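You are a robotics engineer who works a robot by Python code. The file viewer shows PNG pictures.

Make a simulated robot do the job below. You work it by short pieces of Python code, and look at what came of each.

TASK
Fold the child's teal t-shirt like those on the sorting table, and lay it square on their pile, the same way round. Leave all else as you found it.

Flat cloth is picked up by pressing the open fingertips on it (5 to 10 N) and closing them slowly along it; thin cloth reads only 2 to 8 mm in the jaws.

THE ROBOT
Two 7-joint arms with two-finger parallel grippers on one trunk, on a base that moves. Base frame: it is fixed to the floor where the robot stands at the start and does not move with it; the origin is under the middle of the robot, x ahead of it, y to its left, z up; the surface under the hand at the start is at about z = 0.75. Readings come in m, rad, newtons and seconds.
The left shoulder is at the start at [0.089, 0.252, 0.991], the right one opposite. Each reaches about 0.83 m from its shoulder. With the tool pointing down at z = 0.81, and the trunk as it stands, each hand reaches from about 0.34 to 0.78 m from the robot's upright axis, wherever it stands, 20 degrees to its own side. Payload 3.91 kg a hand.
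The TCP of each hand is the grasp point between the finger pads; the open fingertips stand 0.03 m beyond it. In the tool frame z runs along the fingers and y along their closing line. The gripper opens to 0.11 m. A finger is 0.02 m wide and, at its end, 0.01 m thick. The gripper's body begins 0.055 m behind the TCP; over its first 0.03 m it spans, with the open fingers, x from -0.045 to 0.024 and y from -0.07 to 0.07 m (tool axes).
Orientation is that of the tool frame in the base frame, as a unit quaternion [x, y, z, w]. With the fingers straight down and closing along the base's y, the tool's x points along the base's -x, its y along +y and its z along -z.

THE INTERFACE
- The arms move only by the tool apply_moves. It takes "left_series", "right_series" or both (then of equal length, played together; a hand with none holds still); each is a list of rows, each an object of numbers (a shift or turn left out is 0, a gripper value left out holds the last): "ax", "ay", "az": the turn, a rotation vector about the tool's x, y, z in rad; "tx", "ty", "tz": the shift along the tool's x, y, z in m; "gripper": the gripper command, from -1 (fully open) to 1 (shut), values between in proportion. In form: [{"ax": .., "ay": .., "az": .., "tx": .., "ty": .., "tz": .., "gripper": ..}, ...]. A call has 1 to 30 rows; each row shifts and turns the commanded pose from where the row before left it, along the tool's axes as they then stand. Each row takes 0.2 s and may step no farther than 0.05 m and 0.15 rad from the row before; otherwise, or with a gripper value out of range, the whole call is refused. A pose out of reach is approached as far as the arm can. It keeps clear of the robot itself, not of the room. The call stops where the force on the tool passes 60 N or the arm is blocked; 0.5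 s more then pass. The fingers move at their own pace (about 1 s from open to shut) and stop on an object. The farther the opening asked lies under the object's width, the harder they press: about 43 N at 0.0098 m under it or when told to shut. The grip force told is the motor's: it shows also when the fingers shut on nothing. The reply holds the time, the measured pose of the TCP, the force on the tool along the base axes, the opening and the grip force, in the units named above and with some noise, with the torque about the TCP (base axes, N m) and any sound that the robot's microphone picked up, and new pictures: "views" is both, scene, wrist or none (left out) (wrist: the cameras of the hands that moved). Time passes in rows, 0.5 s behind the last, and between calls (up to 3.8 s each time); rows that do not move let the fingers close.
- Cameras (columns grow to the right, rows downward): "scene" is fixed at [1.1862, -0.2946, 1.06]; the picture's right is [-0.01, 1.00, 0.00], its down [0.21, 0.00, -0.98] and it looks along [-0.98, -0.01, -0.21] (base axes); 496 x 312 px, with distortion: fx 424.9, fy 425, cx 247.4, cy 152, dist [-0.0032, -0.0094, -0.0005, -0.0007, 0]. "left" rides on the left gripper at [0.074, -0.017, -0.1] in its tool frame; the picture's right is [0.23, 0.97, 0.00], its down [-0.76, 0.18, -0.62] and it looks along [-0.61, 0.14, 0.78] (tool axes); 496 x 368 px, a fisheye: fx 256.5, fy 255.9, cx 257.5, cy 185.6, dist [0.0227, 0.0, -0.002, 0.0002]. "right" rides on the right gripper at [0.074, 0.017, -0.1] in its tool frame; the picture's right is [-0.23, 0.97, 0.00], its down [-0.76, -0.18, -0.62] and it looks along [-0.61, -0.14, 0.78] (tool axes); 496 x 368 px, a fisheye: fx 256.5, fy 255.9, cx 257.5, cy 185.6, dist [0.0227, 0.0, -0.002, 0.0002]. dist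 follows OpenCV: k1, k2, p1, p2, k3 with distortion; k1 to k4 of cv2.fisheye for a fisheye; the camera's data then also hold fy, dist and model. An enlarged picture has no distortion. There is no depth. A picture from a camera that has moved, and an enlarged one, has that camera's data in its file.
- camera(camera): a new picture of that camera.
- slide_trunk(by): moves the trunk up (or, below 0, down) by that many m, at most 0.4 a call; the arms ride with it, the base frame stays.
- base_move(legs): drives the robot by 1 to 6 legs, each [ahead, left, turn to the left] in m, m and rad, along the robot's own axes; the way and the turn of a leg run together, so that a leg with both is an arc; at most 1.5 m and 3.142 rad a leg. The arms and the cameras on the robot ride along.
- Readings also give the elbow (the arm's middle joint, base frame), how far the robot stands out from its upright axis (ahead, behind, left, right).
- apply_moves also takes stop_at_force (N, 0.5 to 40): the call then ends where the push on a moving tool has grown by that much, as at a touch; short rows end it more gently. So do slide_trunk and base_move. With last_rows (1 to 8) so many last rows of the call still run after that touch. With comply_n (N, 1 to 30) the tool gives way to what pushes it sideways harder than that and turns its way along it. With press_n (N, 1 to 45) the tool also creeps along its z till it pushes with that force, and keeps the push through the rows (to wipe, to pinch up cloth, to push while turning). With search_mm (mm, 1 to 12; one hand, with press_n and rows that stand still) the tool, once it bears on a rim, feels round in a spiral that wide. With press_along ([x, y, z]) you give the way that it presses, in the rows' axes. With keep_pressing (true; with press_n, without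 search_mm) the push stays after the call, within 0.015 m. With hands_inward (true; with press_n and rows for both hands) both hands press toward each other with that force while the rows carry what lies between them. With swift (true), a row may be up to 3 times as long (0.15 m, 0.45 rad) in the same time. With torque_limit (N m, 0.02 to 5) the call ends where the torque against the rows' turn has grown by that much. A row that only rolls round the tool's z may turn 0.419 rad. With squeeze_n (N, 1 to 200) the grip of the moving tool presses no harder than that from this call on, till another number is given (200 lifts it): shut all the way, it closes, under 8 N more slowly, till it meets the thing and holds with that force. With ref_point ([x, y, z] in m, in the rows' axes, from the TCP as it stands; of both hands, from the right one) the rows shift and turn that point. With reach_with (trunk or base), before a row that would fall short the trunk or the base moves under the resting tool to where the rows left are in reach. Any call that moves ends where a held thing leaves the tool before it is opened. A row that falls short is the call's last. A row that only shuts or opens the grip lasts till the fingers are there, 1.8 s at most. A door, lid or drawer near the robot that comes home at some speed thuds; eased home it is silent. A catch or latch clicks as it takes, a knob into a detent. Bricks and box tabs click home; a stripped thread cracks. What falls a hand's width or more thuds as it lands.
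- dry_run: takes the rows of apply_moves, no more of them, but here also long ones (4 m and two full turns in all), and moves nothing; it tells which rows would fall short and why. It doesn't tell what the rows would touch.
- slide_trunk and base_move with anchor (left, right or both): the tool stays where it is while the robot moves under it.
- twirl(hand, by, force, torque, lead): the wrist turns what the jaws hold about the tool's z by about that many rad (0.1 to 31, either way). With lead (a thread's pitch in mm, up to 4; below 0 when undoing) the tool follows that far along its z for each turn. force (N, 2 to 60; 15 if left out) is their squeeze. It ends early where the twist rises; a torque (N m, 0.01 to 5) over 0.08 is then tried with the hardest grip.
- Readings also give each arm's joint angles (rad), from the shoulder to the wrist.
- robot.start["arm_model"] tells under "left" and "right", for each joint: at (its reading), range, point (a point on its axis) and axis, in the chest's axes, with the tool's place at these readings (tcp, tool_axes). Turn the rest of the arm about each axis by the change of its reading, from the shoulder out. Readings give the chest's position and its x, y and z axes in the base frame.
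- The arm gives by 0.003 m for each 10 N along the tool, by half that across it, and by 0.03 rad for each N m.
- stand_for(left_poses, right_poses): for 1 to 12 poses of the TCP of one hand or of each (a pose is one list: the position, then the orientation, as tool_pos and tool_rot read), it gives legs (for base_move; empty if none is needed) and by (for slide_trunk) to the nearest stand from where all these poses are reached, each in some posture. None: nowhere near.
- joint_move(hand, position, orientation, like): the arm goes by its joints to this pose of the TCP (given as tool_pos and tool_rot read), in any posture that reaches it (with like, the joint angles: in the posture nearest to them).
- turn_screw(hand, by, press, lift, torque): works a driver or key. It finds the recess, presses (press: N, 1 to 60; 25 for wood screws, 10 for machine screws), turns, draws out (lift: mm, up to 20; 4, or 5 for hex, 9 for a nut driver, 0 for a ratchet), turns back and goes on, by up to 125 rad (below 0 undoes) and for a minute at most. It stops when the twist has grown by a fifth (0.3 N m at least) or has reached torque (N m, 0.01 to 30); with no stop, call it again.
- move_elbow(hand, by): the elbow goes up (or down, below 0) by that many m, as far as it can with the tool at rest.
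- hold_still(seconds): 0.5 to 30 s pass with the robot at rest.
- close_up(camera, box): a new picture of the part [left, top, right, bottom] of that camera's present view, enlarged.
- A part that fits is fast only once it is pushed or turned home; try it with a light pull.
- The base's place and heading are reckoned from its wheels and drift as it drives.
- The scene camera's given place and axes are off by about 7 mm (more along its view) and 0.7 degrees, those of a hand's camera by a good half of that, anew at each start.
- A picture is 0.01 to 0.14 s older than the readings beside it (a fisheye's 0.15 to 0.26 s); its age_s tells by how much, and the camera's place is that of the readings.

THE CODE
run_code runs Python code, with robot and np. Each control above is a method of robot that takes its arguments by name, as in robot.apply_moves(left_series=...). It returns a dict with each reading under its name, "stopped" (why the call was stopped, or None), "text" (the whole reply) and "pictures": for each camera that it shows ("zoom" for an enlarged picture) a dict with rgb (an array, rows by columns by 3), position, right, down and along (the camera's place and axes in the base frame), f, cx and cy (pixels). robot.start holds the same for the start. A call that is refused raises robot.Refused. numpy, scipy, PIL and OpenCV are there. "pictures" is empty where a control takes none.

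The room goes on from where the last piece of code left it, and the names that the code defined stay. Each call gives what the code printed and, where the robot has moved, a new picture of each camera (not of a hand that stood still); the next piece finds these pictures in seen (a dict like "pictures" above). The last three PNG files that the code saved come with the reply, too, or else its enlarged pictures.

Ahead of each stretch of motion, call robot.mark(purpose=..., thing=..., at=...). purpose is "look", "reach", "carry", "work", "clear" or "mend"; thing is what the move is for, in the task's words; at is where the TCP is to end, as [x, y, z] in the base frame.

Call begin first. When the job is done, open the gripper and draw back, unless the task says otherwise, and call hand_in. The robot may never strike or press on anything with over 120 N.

Request:
begin()

```text
The code runs in /workdir/runs/start0.
t: 0.0
left_tool_pos: [0.4259, -0.0726, 1.0717]
left_tool_rot: [-0.001, 1.0, -0.001, 0.0]
left_force: [-0.9, 0.0, 0.5]
left_wrist_torque: [0.01, -0.03, 0.02]
left_grip_width: 0.11
left_gripper_force: 0.0
left_joint angles: [2.578, -0.07, -1.159, 1.332, -1.264, 2.011, -1.588]
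left_elbow: [0.3916, 0.2, 1.1236]
right_tool_pos: [0.3155, -0.4661, 0.9427]
right_tool_rot: [0.0, 1.0, -0.001, 0.001]
right_force: [0.2, 0.2, 0.2]
right_wrist_torque: [0.01, -0.02, 0.02]
right_grip_width: 0.11
right_gripper_force: 0.1
right_joint angles: [1.121, 2.297, -0.447, 2.213, 2.173, -1.326, 0.229]
right_elbow: [0.0153, -0.5088, 1.1922]
trunk travel left (down, up): [-0.25, 0.264]
robot x, y, heading: [0.0009, 0.0012, 0.002]
stands out: [0.483, 0.321, 0.312, 0.584]
chest position: [0.0738, -0.0018, 1.003]
chest axes: [[0.8068, 0.0, -0.5908], [0.0, 1.0, 0.0], [0.5908, 0.0, 0.8068]]
at 0 s; pictures: scene, right, left
```

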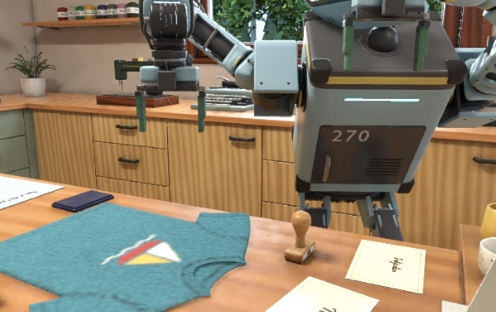

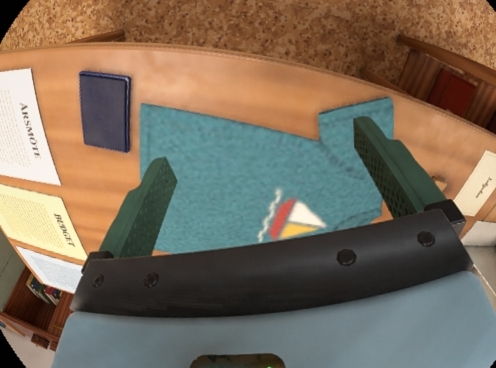

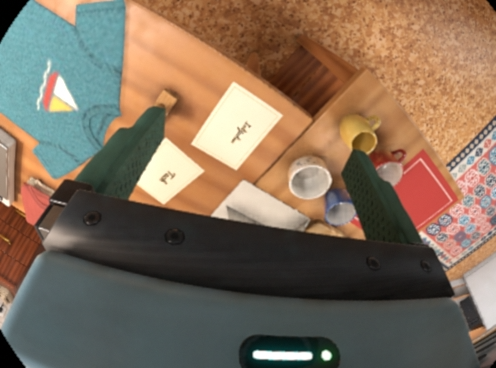

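```python
from PIL import Image
import cv2
print(robot.start.keys())
for k,p in robot.start['pictures'].items():
    print(k,{a:(b if a!='rgb' else b.shape) for a,b in p.items()})
    Image.fromarray(p['rgb']).resize((p['rgb'].shape[1]*3,p['rgb'].shape[0]*3),Image.LANCZOS).save(f'{k}0.png')
print(robot.start['arm_model'])
```

```text
dict_keys(['stopped', 'text', 't', 'left_tool_pos', 'left_tool_rot', 'left_force', 'left_wrist_torque', 'left_grip_width', 'left_gripper_force', 'left_joint angles', 'left_elbow', 'right_tool_pos', 'right_tool_rot', 'right_force', 'right_wrist_torque', 'right_grip_width', 'right_gripper_force', 'right_joint angles', 'right_elbow', 'trunk travel left (down, up)', 'robot x, y, heading', 'stands out', 'chest position', 'chest axes', 'pictures', 'arm_model'])
scene {'position': array([ 1.1862, -0.2946,  1.06  ]), 'right': array([-0.0108,  0.9999,  0.    ]), 'down': array([ 0.209 ,  0.0023, -0.9779]), 'along': array([-0.9779, -0.0106, -0.209 ]), 'f': 424.9, 'cx': 247.4, 'cy': 152.0, 'fy': 425.0, 'dist': array([-0.0032, -0.0094, -0.0005, -0.0007,  0.    ]), 'model': 'radial', 'age_s': 0.064, 'rgb': (312, 496, 3)}
right {'position': array([ 0.2406, -0.4489,  1.0433]), 'right': array([ 0.2283,  0.9736, -0.0011]), 'down': array([ 0.7619, -0.178 ,  0.6227]), 'along': array([ 0.6061, -0.143 , -0.7825]), 'f': 256.5, 'cx': 257.5, 'cy': 185.6, 'fy': 255.9, 'dist': array([ 0.0227,  0.    , -0.002 ,  0.0002]), 'model': 'fisheye', 'age_s': 0.251, 'rgb': (368, 496, 3)}
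left {'position': array([ 0.3513, -0.0889,  1.1718]), 'right': array([-2.299e-01,  9.732e-01, -1.000e-04]), 'down': array([0.7619, 0.18  , 0.6222]), 'along': array([ 0.6055,  0.1429, -0.7828]), 'f': 256.5, 'cx': 257.5, 'cy': 185.6, 'fy': 255.9, 'dist': array([ 0.0227,  0.    , -0.002 ,  0.0002]), 'model': 'fisheye', 'age_s': 0.224, 'rgb': (368, 496, 3)}
{'left': {'at': [2.5782, -0.07051, -1.1589, 1.33221, -1.26414, 2.00992, -1.58895], 'range': [[-1.15192, 2.96706], [-0.40143, 2.56563], [-2.56563, 2.56563], [0.03491, 2.51327], [-2.86234, 2.86234], [-2.00713, 2.00713], [-3.00197, 3.00197]], 'point': [[0.02, 0.182, 0.0], [0.02, 0.252, 0.0], [0.0732, 0.245, 0.0842], [0.1861, 0.2011, 0.2855], [0.181, 0.1166, 0.3437], [0.1316, -0.0724, 0.4176], [0.1641, -0.0724, 0.3733]], 'axis': [[0.0, -1.0, 0.0], [-0.8455, 0.0, 0.534], [-0.5327, 0.0705, -0.8434], [0.7597, -0.3994, -0.5132], [0.2366, 0.9048, -0.354], [0.8068, 0.02, 0.5905], [-0.5906, 0.0002, 0.807]], 'slides': [False, False, False, False, False, False, False], 'tcp': [0.2438, -0.0725, 0.2643], 'tool_axes': [[-0.807, -0.0019, -0.5906], [-0.0014, 1.0, -0.0013], [0.5906, -0.0002, -0.807]]}, 'right': {'at': [1.12068, 2.29633, -0.4475, 2.2129, 2.17363, -1.32662, 0.22864], 'range': [[-1.15192, 2.96706], [-0.40143, 2.56563], [-2.56563, 2.56563], [0.03491, 2.51327], [-2.86234, 2.86234], [-2.00713, 2.00713], [-3.00197, 3.00197]], 'point': [[0.02, -0.182, 0.0], [0.02, -0.252, 0.0], [-0.0396, -0.3267, 0.0288], [-0.1583, -0.5096, 0.1162], [-0.0714, -0.5113, 0.171], [0.1177, -0.4657, 0.2471], [0.1503, -0.4658, 0.2028]], 'axis': [[0.0, -1.0, 0.0], [-0.4351, 0.0, -0.9004], [-0.5974, -0.7481, 0.2887], [-0.419, 0.5982, 0.6831], [0.9054, 0.2181, 0.3643], [0.1808, -0.9743, 0.1341], [0.5917, -0.0012, -0.8062]], 'slides': [False, False, False, False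, False, False, False], 'tcp': [0.2302, -0.4659, 0.0939], 'tool_axes': [[-0.8062, 0.0016, -0.5917], [0.002, 1.0, 0.0], [0.5917, -0.0012, -0.8062]]}}
at 0 s; pictures: scene0.png, right0.png, left0.png
```

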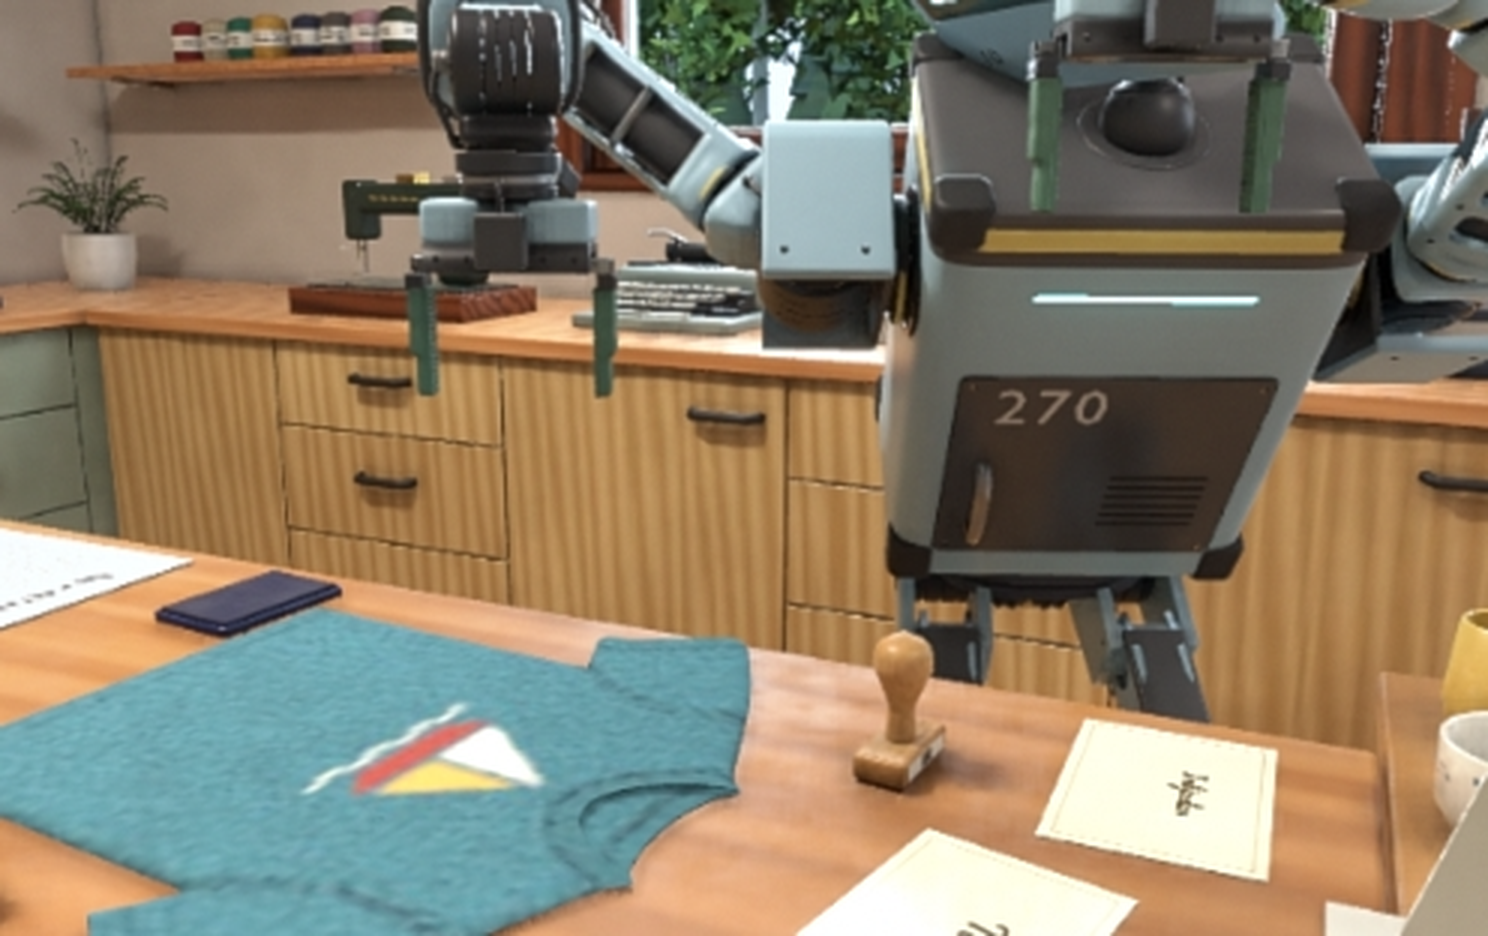

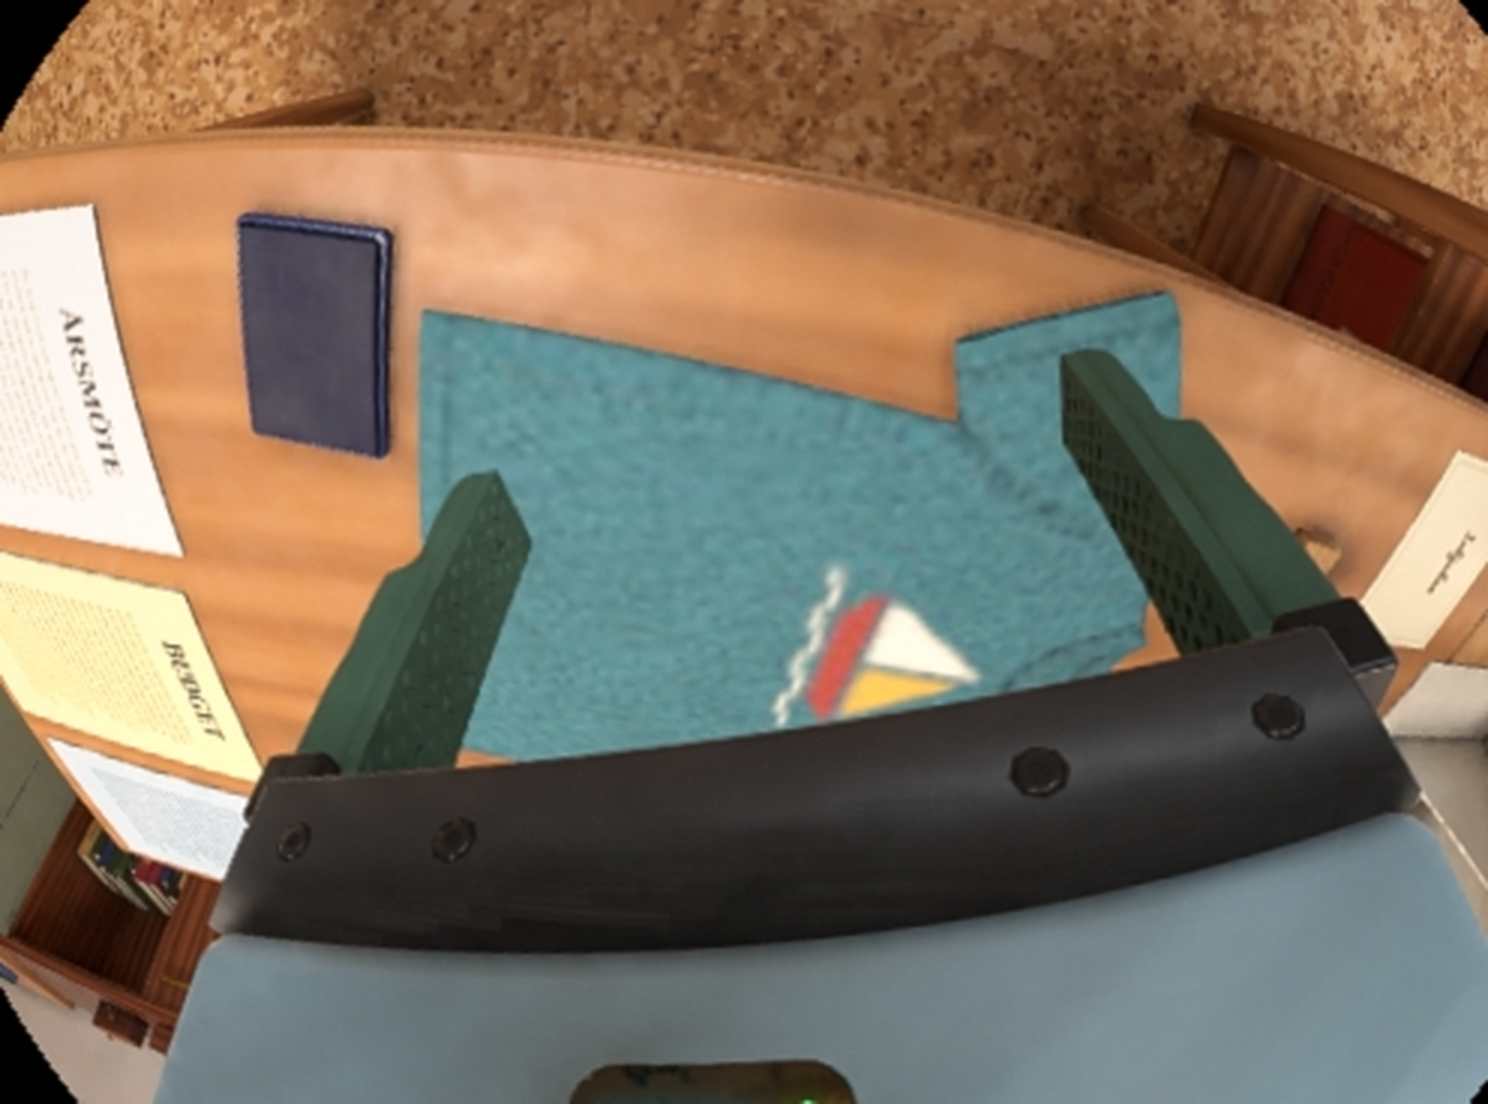

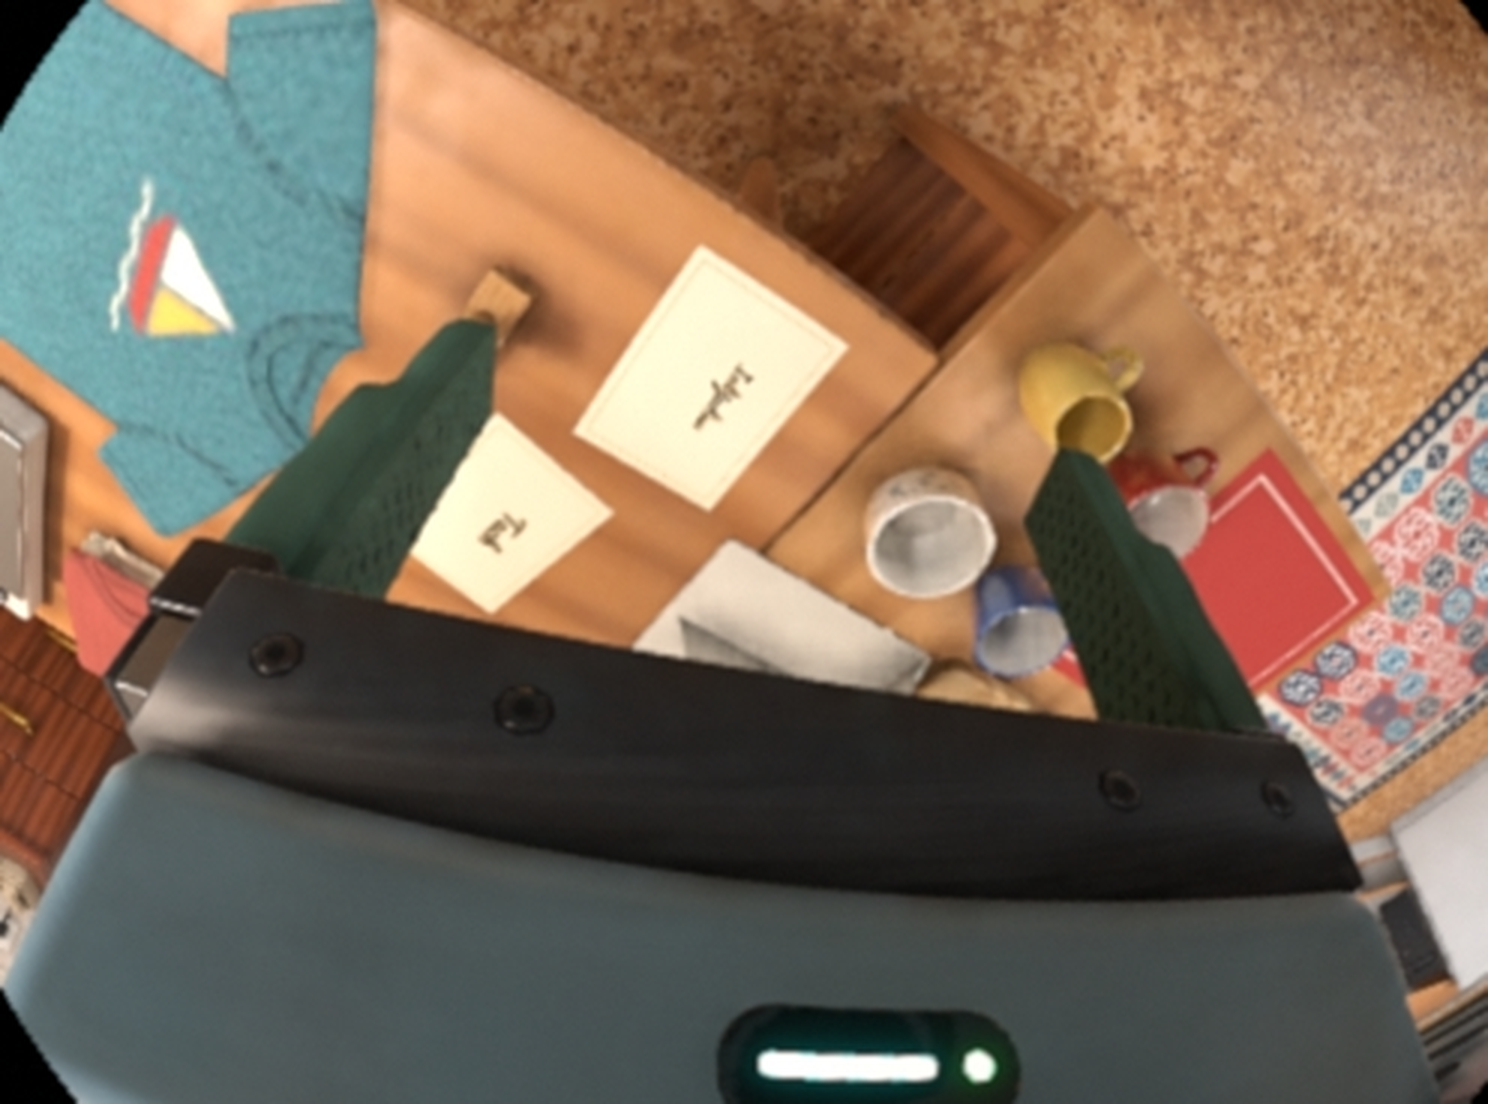

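```python
from scipy.spatial.transform import Rotation as Rot
from PIL import ImageDraw
def proj(p,P):
    P=np.asarray(P,float); d=P-p['position']
    x=d@p['right']; y=d@p['down']; z=d@p['along']
    fy=p.get('fy',p['f']); m=p.get('model',None); k=p.get('dist',None)
    if m=='fisheye':
        r=np.hypot(x,y); th=np.arctan2(r,z)
        td=th*(1+k[0]*th**2+k[1]*th**4+k[2]*th**6+k[3]*th**8)
        s=td/np.maximum(r,1e-9)
        u=p['cx']+p['f']*x*s; v=p['cy']+fy*y*s
        ok=th<1.5
    else:
        zz=np.maximum(z,1e-6); a=x/zz;b=y/zz
        if k is not None and m is not None:
            r2=a*a+b*b; rad=1+k[0]*r2+k[1]*r2**2+k[4]*r2**3
            a,b=a*rad+2*k[2]*a*b+k[3]*(r2+2*a*a), b*rad+k[2]*(r2+2*b*b)+2*k[3]*a*b
            ok=(z>0)&(r2<1.5)
        else: ok=z>0
        u=p['cx']+p['f']*a; v=p['cy']+fy*b
    return np.stack([np.where(ok,u,-1000),np.where(ok,v,-1000)],-1)
def ray(p,u,v):
    fy=p.get('fy',p['f']); a=(u-p['cx'])/p['f']; b=(v-p['cy'])/fy
    m=p.get('model',None); k=p.get('dist',None)
    if m=='fisheye':
        td=np.hypot(a,b); th=td
        for i in range(20): th=td/(1+k[0]*th**2+k[1]*th**4+k[2]*th**6+k[3]*th**8)
        d=np.array([a/max(td,1e-9)*np.sin(th),b/max(td,1e-9)*np.sin(th),np.cos(th)])
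    else:
        if k is not None and m is not None:
            q=cv2.undistortPoints(np.array([[[a,b]]],float),np.eye(3),np.array(k))[0,0]; a,b=q
        d=np.array([a,b,1.]); d/=np.linalg.norm(d)
    return d[0]*p['right']+d[1]*p['down']+d[2]*p['along']
def hit(p,u,v,z=0.75):
    d=ray(p,u,v); return p['position']+d*(z-p['position'][2])/d[2]
def tri(obs):
    A=np.zeros((3,3));b=np.zeros(3)
    for p,u,v in obs:
        d=ray(p,u,v); M=np.eye(3)-np.outer(d,d); A+=M; b+=M@p['position']
    X=np.linalg.solve(A,b)
    return X,[np.round(proj(p,X)-[u,v],1) for p,u,v in obs]
def ortho(p,name=None,xr=(0.1,1.1),yr=(-1.0,0.2),z=0.75,res=0.001,grid=0.1,marks=()):
    # picture: up = +x, left = +y
    xs=np.arange(xr[1],xr[0],-res); ys=np.arange(yr[1],yr[0],-res)
    X,Y=np.meshgrid(xs,ys,indexing='ij')
    uv=proj(p,np.stack([X,Y,np.full_like(X,z)],-1)).astype(np.float32)
    im=cv2.remap(p['rgb'],uv[...,0],uv[...,1],cv2.INTER_CUBIC)
    if name is None: return im
    I=Image.fromarray(im); D=ImageDraw.Draw(I,'RGBA')
    if grid:
        for x in np.arange(np.ceil(xr[0]/grid)*grid,xr[1],grid):
            r=(xr[1]-x)/res; D.line([(0,r),(im.shape[1],r)],fill=(255,255,255,70)); D.text((2,r),f'x{x:.2f}',fill=(255,255,0,255))
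        for y in np.arange(np.ceil(yr[0]/grid)*grid,yr[1],grid):
            c=(yr[1]-y)/res; D.line([(c,0),(c,im.shape[0])],fill=(255,255,255,70)); D.text((c,2),f'y{y:.2f}',fill=(255,255,0,255))
    for m in marks:
        r=(xr[1]-m[0])/res;c=(yr[1]-m[1])/res; D.ellipse([c-3,r-3,c+3,r+3],outline=(255,0,255,255))
    I.save(name); return im
S0=robot.start['pictures']
for k in S0: ortho(S0[k],f'o_{k}.png',xr=(0.1,1.2),yr=(-1.1,0.3))
```

```text
at 0 s; pictures: o_scene.png, o_right.png, o_left.png
```

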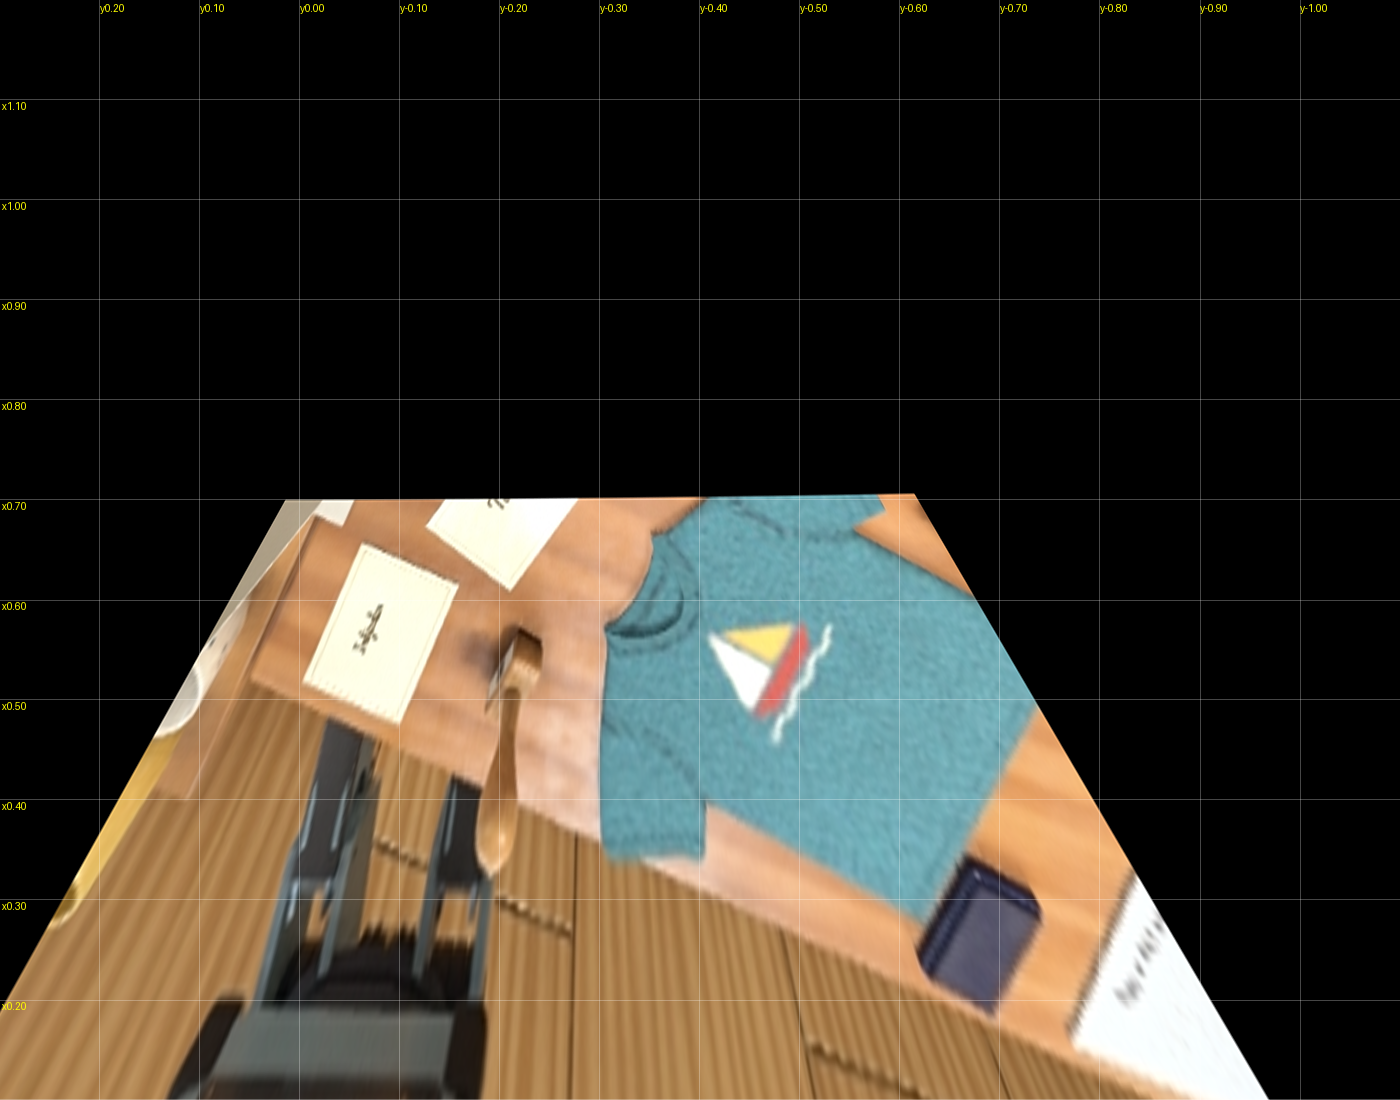

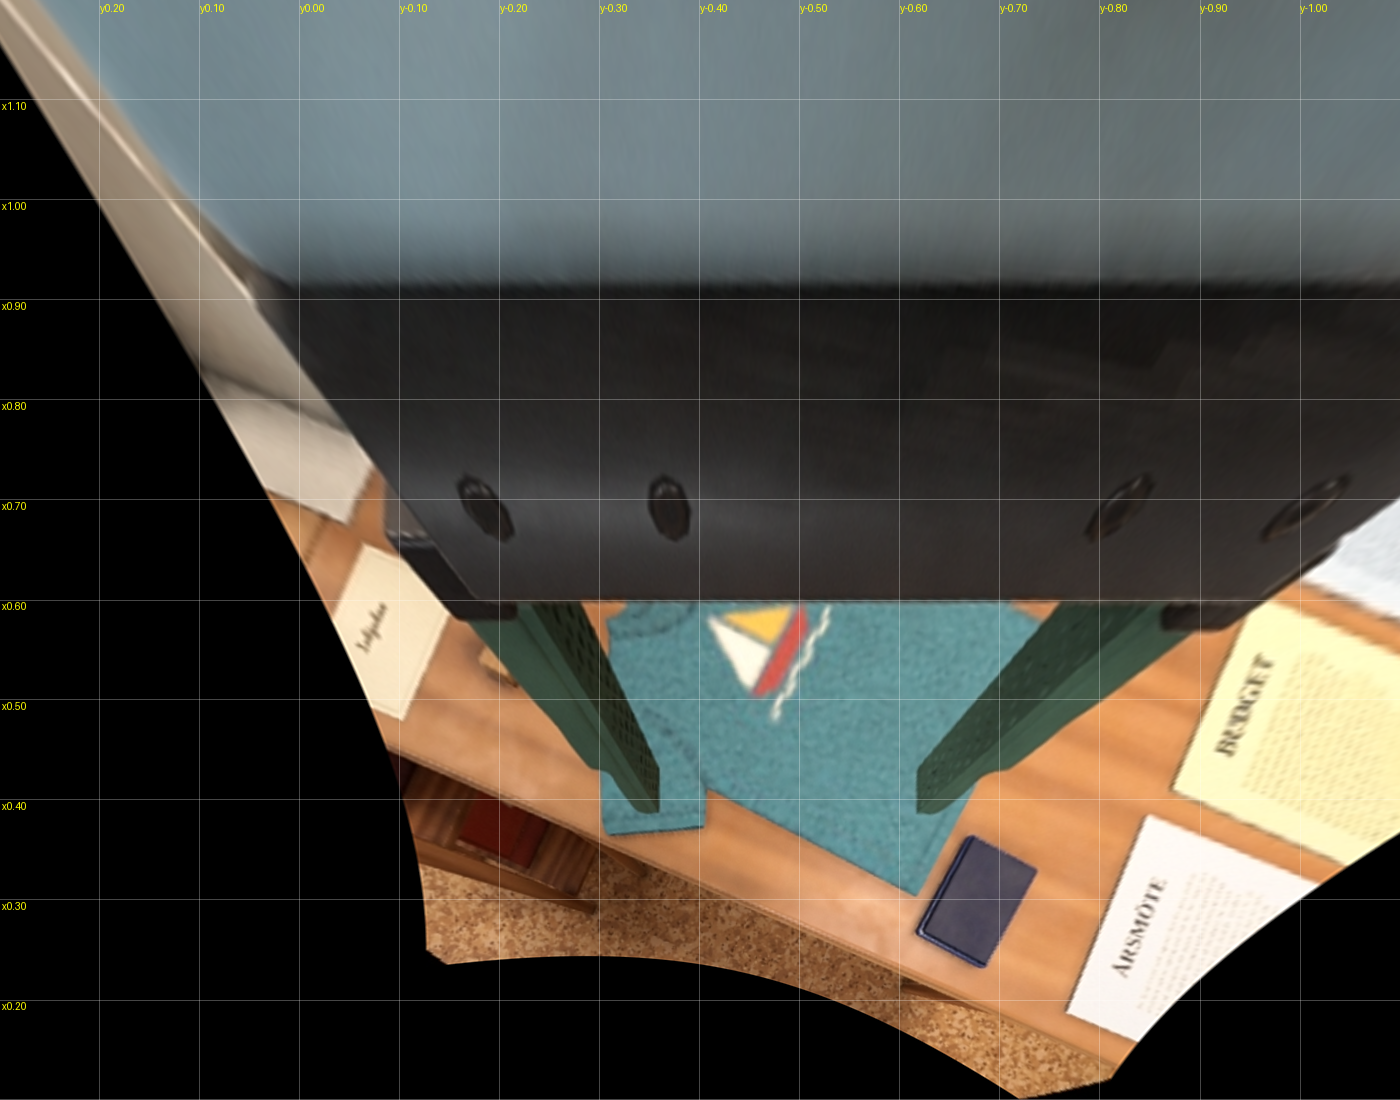

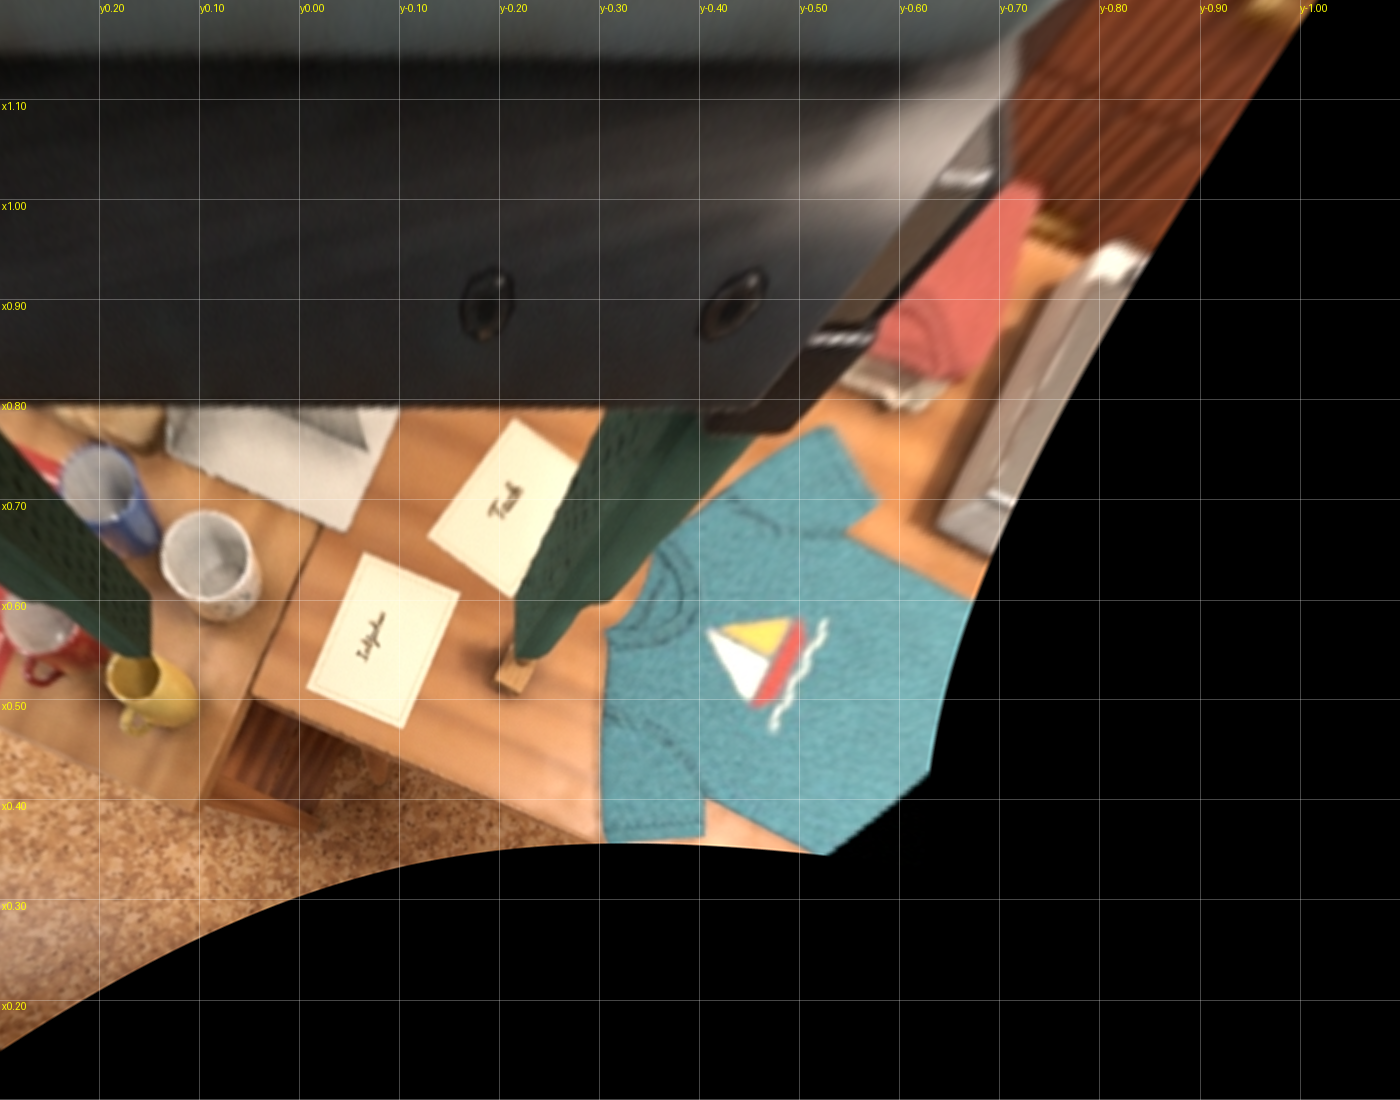

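```python
r=robot.close_up(camera='left',box=[0,130,100,250]); z=r['pictures']['zoom']; Image.fromarray(z['rgb']).save('z1.png')
print({a:(b if a!='rgb' else b.shape) for a,b in z.items()})
r=robot.close_up(camera='scene',box=[100,220,280,312]); z=r['pictures']['zoom']; Image.fromarray(z['rgb']).save('z2.png')
r=robot.close_up(camera='left',box=[0,0,160,180]); z=r['pictures']['zoom']; Image.fromarray(z['rgb']).save('z3.png')
```

```text
{'position': array([ 0.3513, -0.0889,  1.1718]), 'right': array([-2.299e-01,  9.732e-01, -1.000e-04]), 'down': array([0.7619, 0.18  , 0.6222]), 'along': array([ 0.6055,  0.1429, -0.7828]), 'f': 578.2, 'cx': 899.1, 'cy': 231.4, 'age_s': 0.224, 'rgb': (496, 496, 3)}
at 0 s; pictures: z1.png, z2.png, z3.png
```

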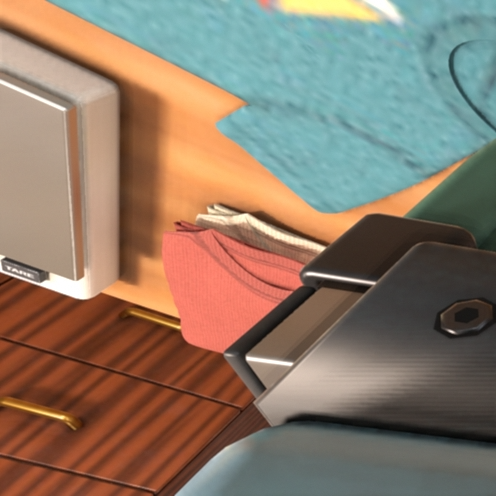

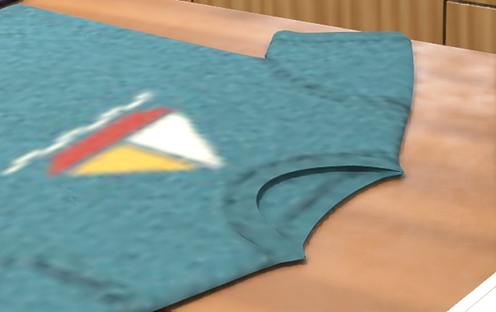

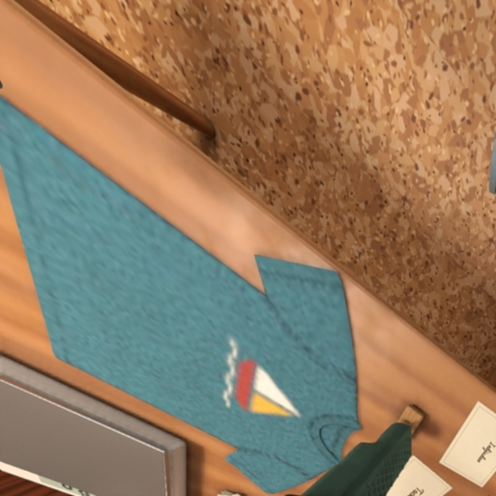

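```python
def zoom(cam,box,name,scale=2):
    r=robot.close_up(camera=cam,box=list(map(int,box))); z=r['pictures']['zoom']
    Image.fromarray(z['rgb']).resize((z['rgb'].shape[1]*scale,z['rgb'].shape[0]*scale),Image.LANCZOS).save(name)
    return z
zp=zoom('left',[16,170,66,230],'z1.png')
zf=zoom('right',[300,0,496,150],'z2.png')
zg=zoom('right',[0,0,250,120],'z3.png')
```

```text
at 0 s; pictures: z1.png, z2.png, z3.png
```

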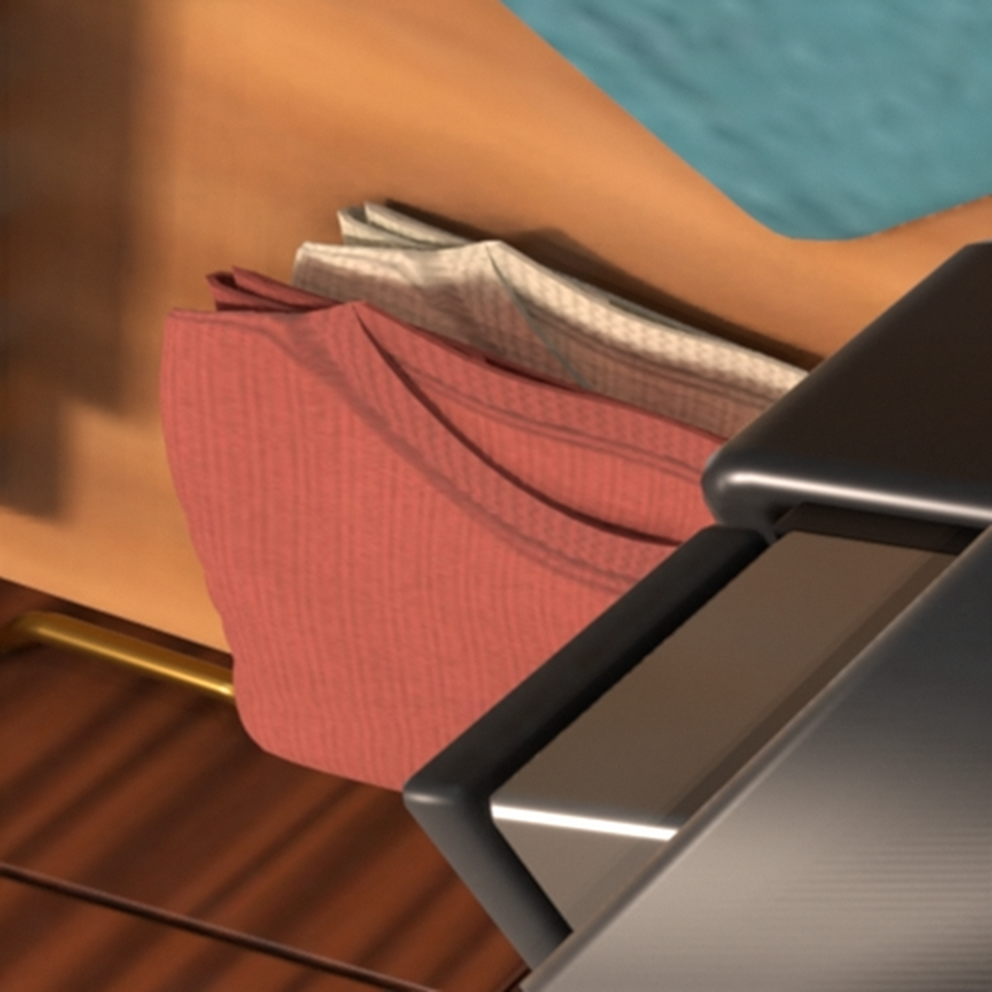

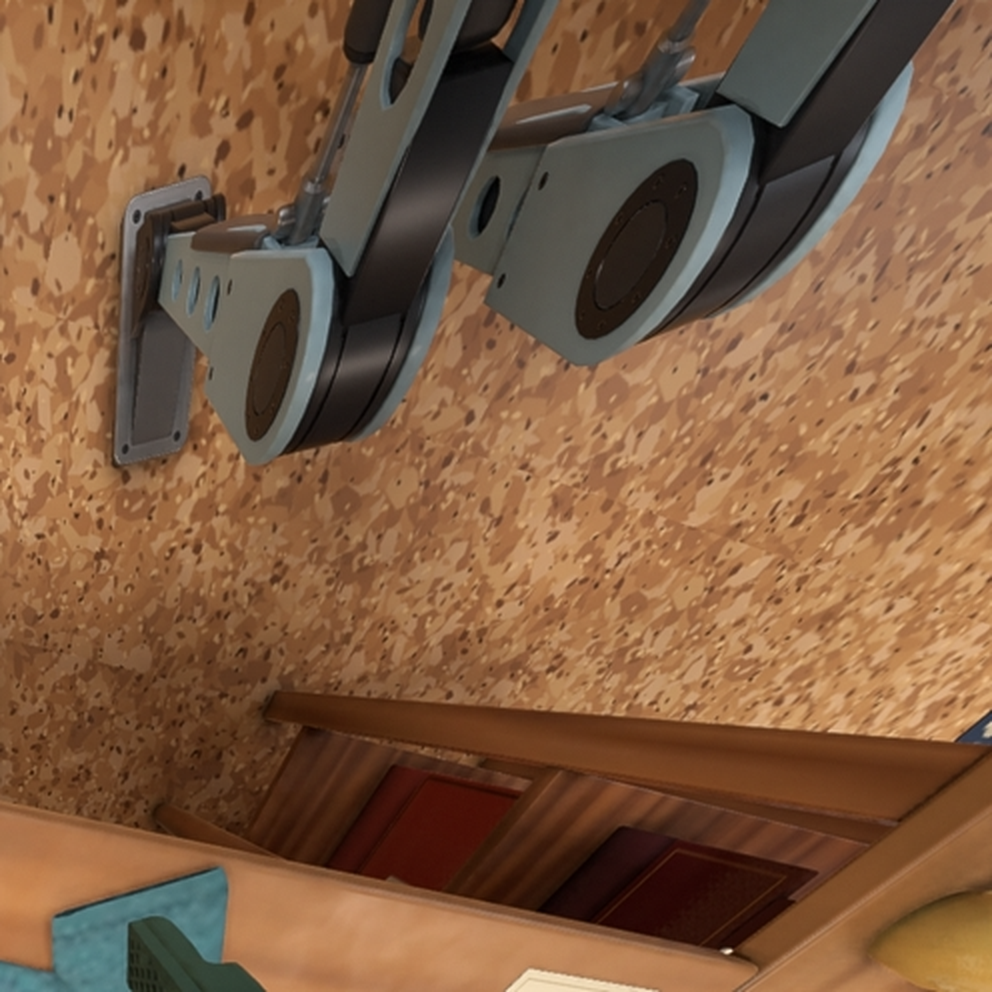

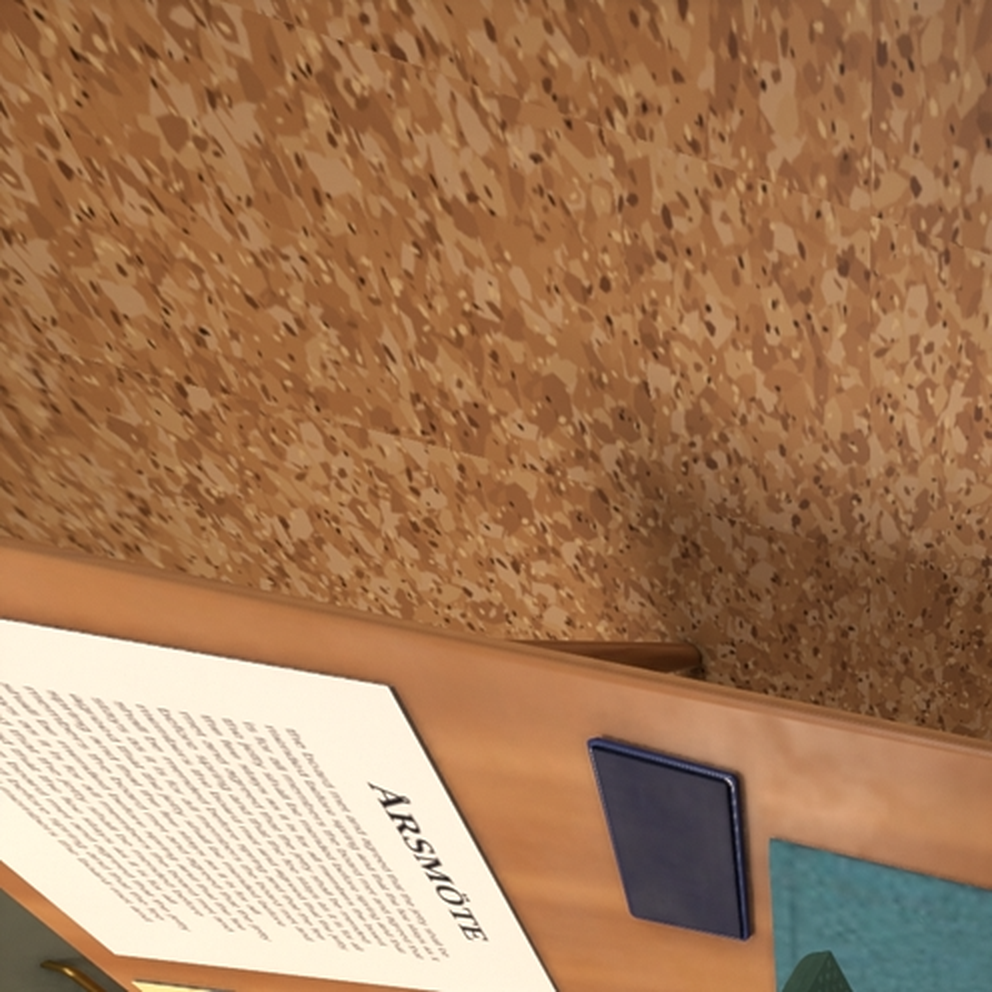

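```python
R0=S0['right'];L0=S0['left'];C0=S0['scene']
# table edge
E=np.array([hit(R0,u/3,v/3) for u,v in [(0,156),(370,127),(700,152),(1000,215),(1250,290),(1480,402)]])
print(E.round(3))
k=np.polyfit(E[:,1],E[:,0],1); print(k,np.degrees(np.arctan(k[0])))
print('leg feet',hit(R0,1090/3,208/3,0),hit(R0,368/3,100/3,0),hit(R0,1197/3,115/3,0))
print('foot',[hit(zf,u/2,v/2,0).round(3) for u,v in [(115,465),(185,452),(122,200),(208,178)]])
def hity(p,u,v,y):
    d=ray(p,u,v); return p['position']+d*(y-p['position'][1])/d[1]
for y in(-0.16,-0.13,-0.1): print('knee',y,[hity(zf,u/2,v/2,y).round(3) for u,v in [(273,365),(255,463),(315,420),(330,270)]])
for y in(0.04,0.07,0.1): print('kneeL',y,[hity(zf,u/2,v/2,y).round(3) for u,v in [(637,250),(585,365),(700,290),(750,130)]])
# table height by triangulation
print(tri([(R0,977/3,680/3),(L0,235/3,330/3),(C0,542/3,783/3)]))
print(tri([(R0,957/3,421/3),(L0,226/3,78/3),(C0,590/3,666/3)]))
print(tri([(R0,1462/3,452/3),(L0,702/3,245/3),(C0,1086/3,719/3)]))
print(tri([(R0,1422/3,647/3),(L0,575/3,431/3),(C0,1036/3,835/3)]))
for zt in (0.77,0.78,0.79,0.80): print(zt,[hit(zp,u/2,v/2,zt).round(3) for u,v in [(170,312),(355,303),(245,740),(400,790)]])
print([hit(zp,u/2,v/2,0.752).round(3) for u,v in [(365,203),(0,578),(225,650)]])
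```

```text
[[ 0.133 -0.817  0.75 ]
 [ 0.224 -0.606  0.75 ]
 [ 0.277 -0.485  0.75 ]
 [ 0.324 -0.379  0.75 ]
 [ 0.37  -0.265  0.75 ]
 [ 0.45  -0.092  0.75 ]]
[0.43514205 0.48804749] 23.51588367160481
leg feet [ 0.54289597 -0.06625261  0.        ] [ 0.14589898 -0.99470584  0.        ] [0.42089721 0.11004618 0.        ]
foot [array([ 0.086, -0.152,  0.   ]), array([ 0.096, -0.06 ,  0.   ]), array([-0.112, -0.144,  0.   ]), array([-0.104, -0.051,  0.   ])]
knee -0.16 [array([ 0.127, -0.16 ,  0.431]), array([ 0.174, -0.16 ,  0.42 ]), array([ 0.171, -0.16 ,  0.5  ]), array([ 0.108, -0.16 ,  0.49 ])]
knee -0.13 [array([ 0.115, -0.13 ,  0.367]), array([ 0.167, -0.13 ,  0.355]), array([ 0.164, -0.13 ,  0.443]), array([ 0.094, -0.13 ,  0.432])]
knee -0.1 [array([ 0.103, -0.1  ,  0.303]), array([ 0.16, -0.1 ,  0.29]), array([ 0.157, -0.1  ,  0.387]), array([ 0.08 , -0.1  ,  0.375])]
kneeL 0.04 [array([0.14, 0.04, 0.47]), array([0.183, 0.04 , 0.462]), array([0.174, 0.04 , 0.523]), array([0.119, 0.04 , 0.514])]
kneeL 0.07 [array([0.134, 0.07 , 0.435]), array([0.18 , 0.07 , 0.426]), array([0.169, 0.07 , 0.491]), array([0.111, 0.07 , 0.481])]
kneeL 0.1 [array([0.128, 0.1  , 0.4  ]), array([0.176, 0.1  , 0.391]), array([0.165, 0.1  , 0.459]), array([0.104, 0.1  , 0.449])]
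(array([ 0.57318659, -0.40631778,  0.75405056]), [array([ 1.3, -2.4]), array([-1.5,  1.5]), array([-0.5,  0.2])])
(array([ 0.40613791, -0.40375216,  0.753233  ]), [array([ 2.1, -3.1]), array([-1.2,  1.7]), array([-0.9,  0.1])])
(array([ 0.47675896, -0.09955524,  0.75057601]), [array([-0.1, -2.6]), array([-0.1,  2.8]), array([-0.9, -0.8])])
(array([ 0.60032862, -0.14352246,  0.76906158]), [array([-16.1,  -4.3]), array([5.6, 3.4]), array([  7.7, -17.3])])
0.77 [array([ 0.812, -0.65 ,  0.77 ]), array([ 0.8  , -0.609,  0.77 ]), array([ 0.975, -0.709,  0.77 ]), array([ 0.989, -0.679,  0.77 ])]
0.78 [array([ 0.801, -0.636,  0.78 ]), array([ 0.789, -0.596,  0.78 ]), array([ 0.96 , -0.694,  0.78 ]), array([ 0.973, -0.664,  0.78 ])]
0.79 [array([ 0.789, -0.622,  0.79 ]), array([ 0.777, -0.583,  0.79 ]), array([ 0.944, -0.678,  0.79 ]), array([ 0.957, -0.65 ,  0.79 ])]
0.8 [array([ 0.778, -0.609,  0.8  ]), array([ 0.766, -0.57 ,  0.8  ]), array([ 0.929, -0.663,  0.8  ]), array([ 0.941, -0.635,  0.8  ])]
[array([ 0.786, -0.615,  0.752]), array([ 0.945, -0.766,  0.752]), array([ 0.963, -0.724,  0.752])]
at 0 s; pictures: none, as the robot has not moved
```

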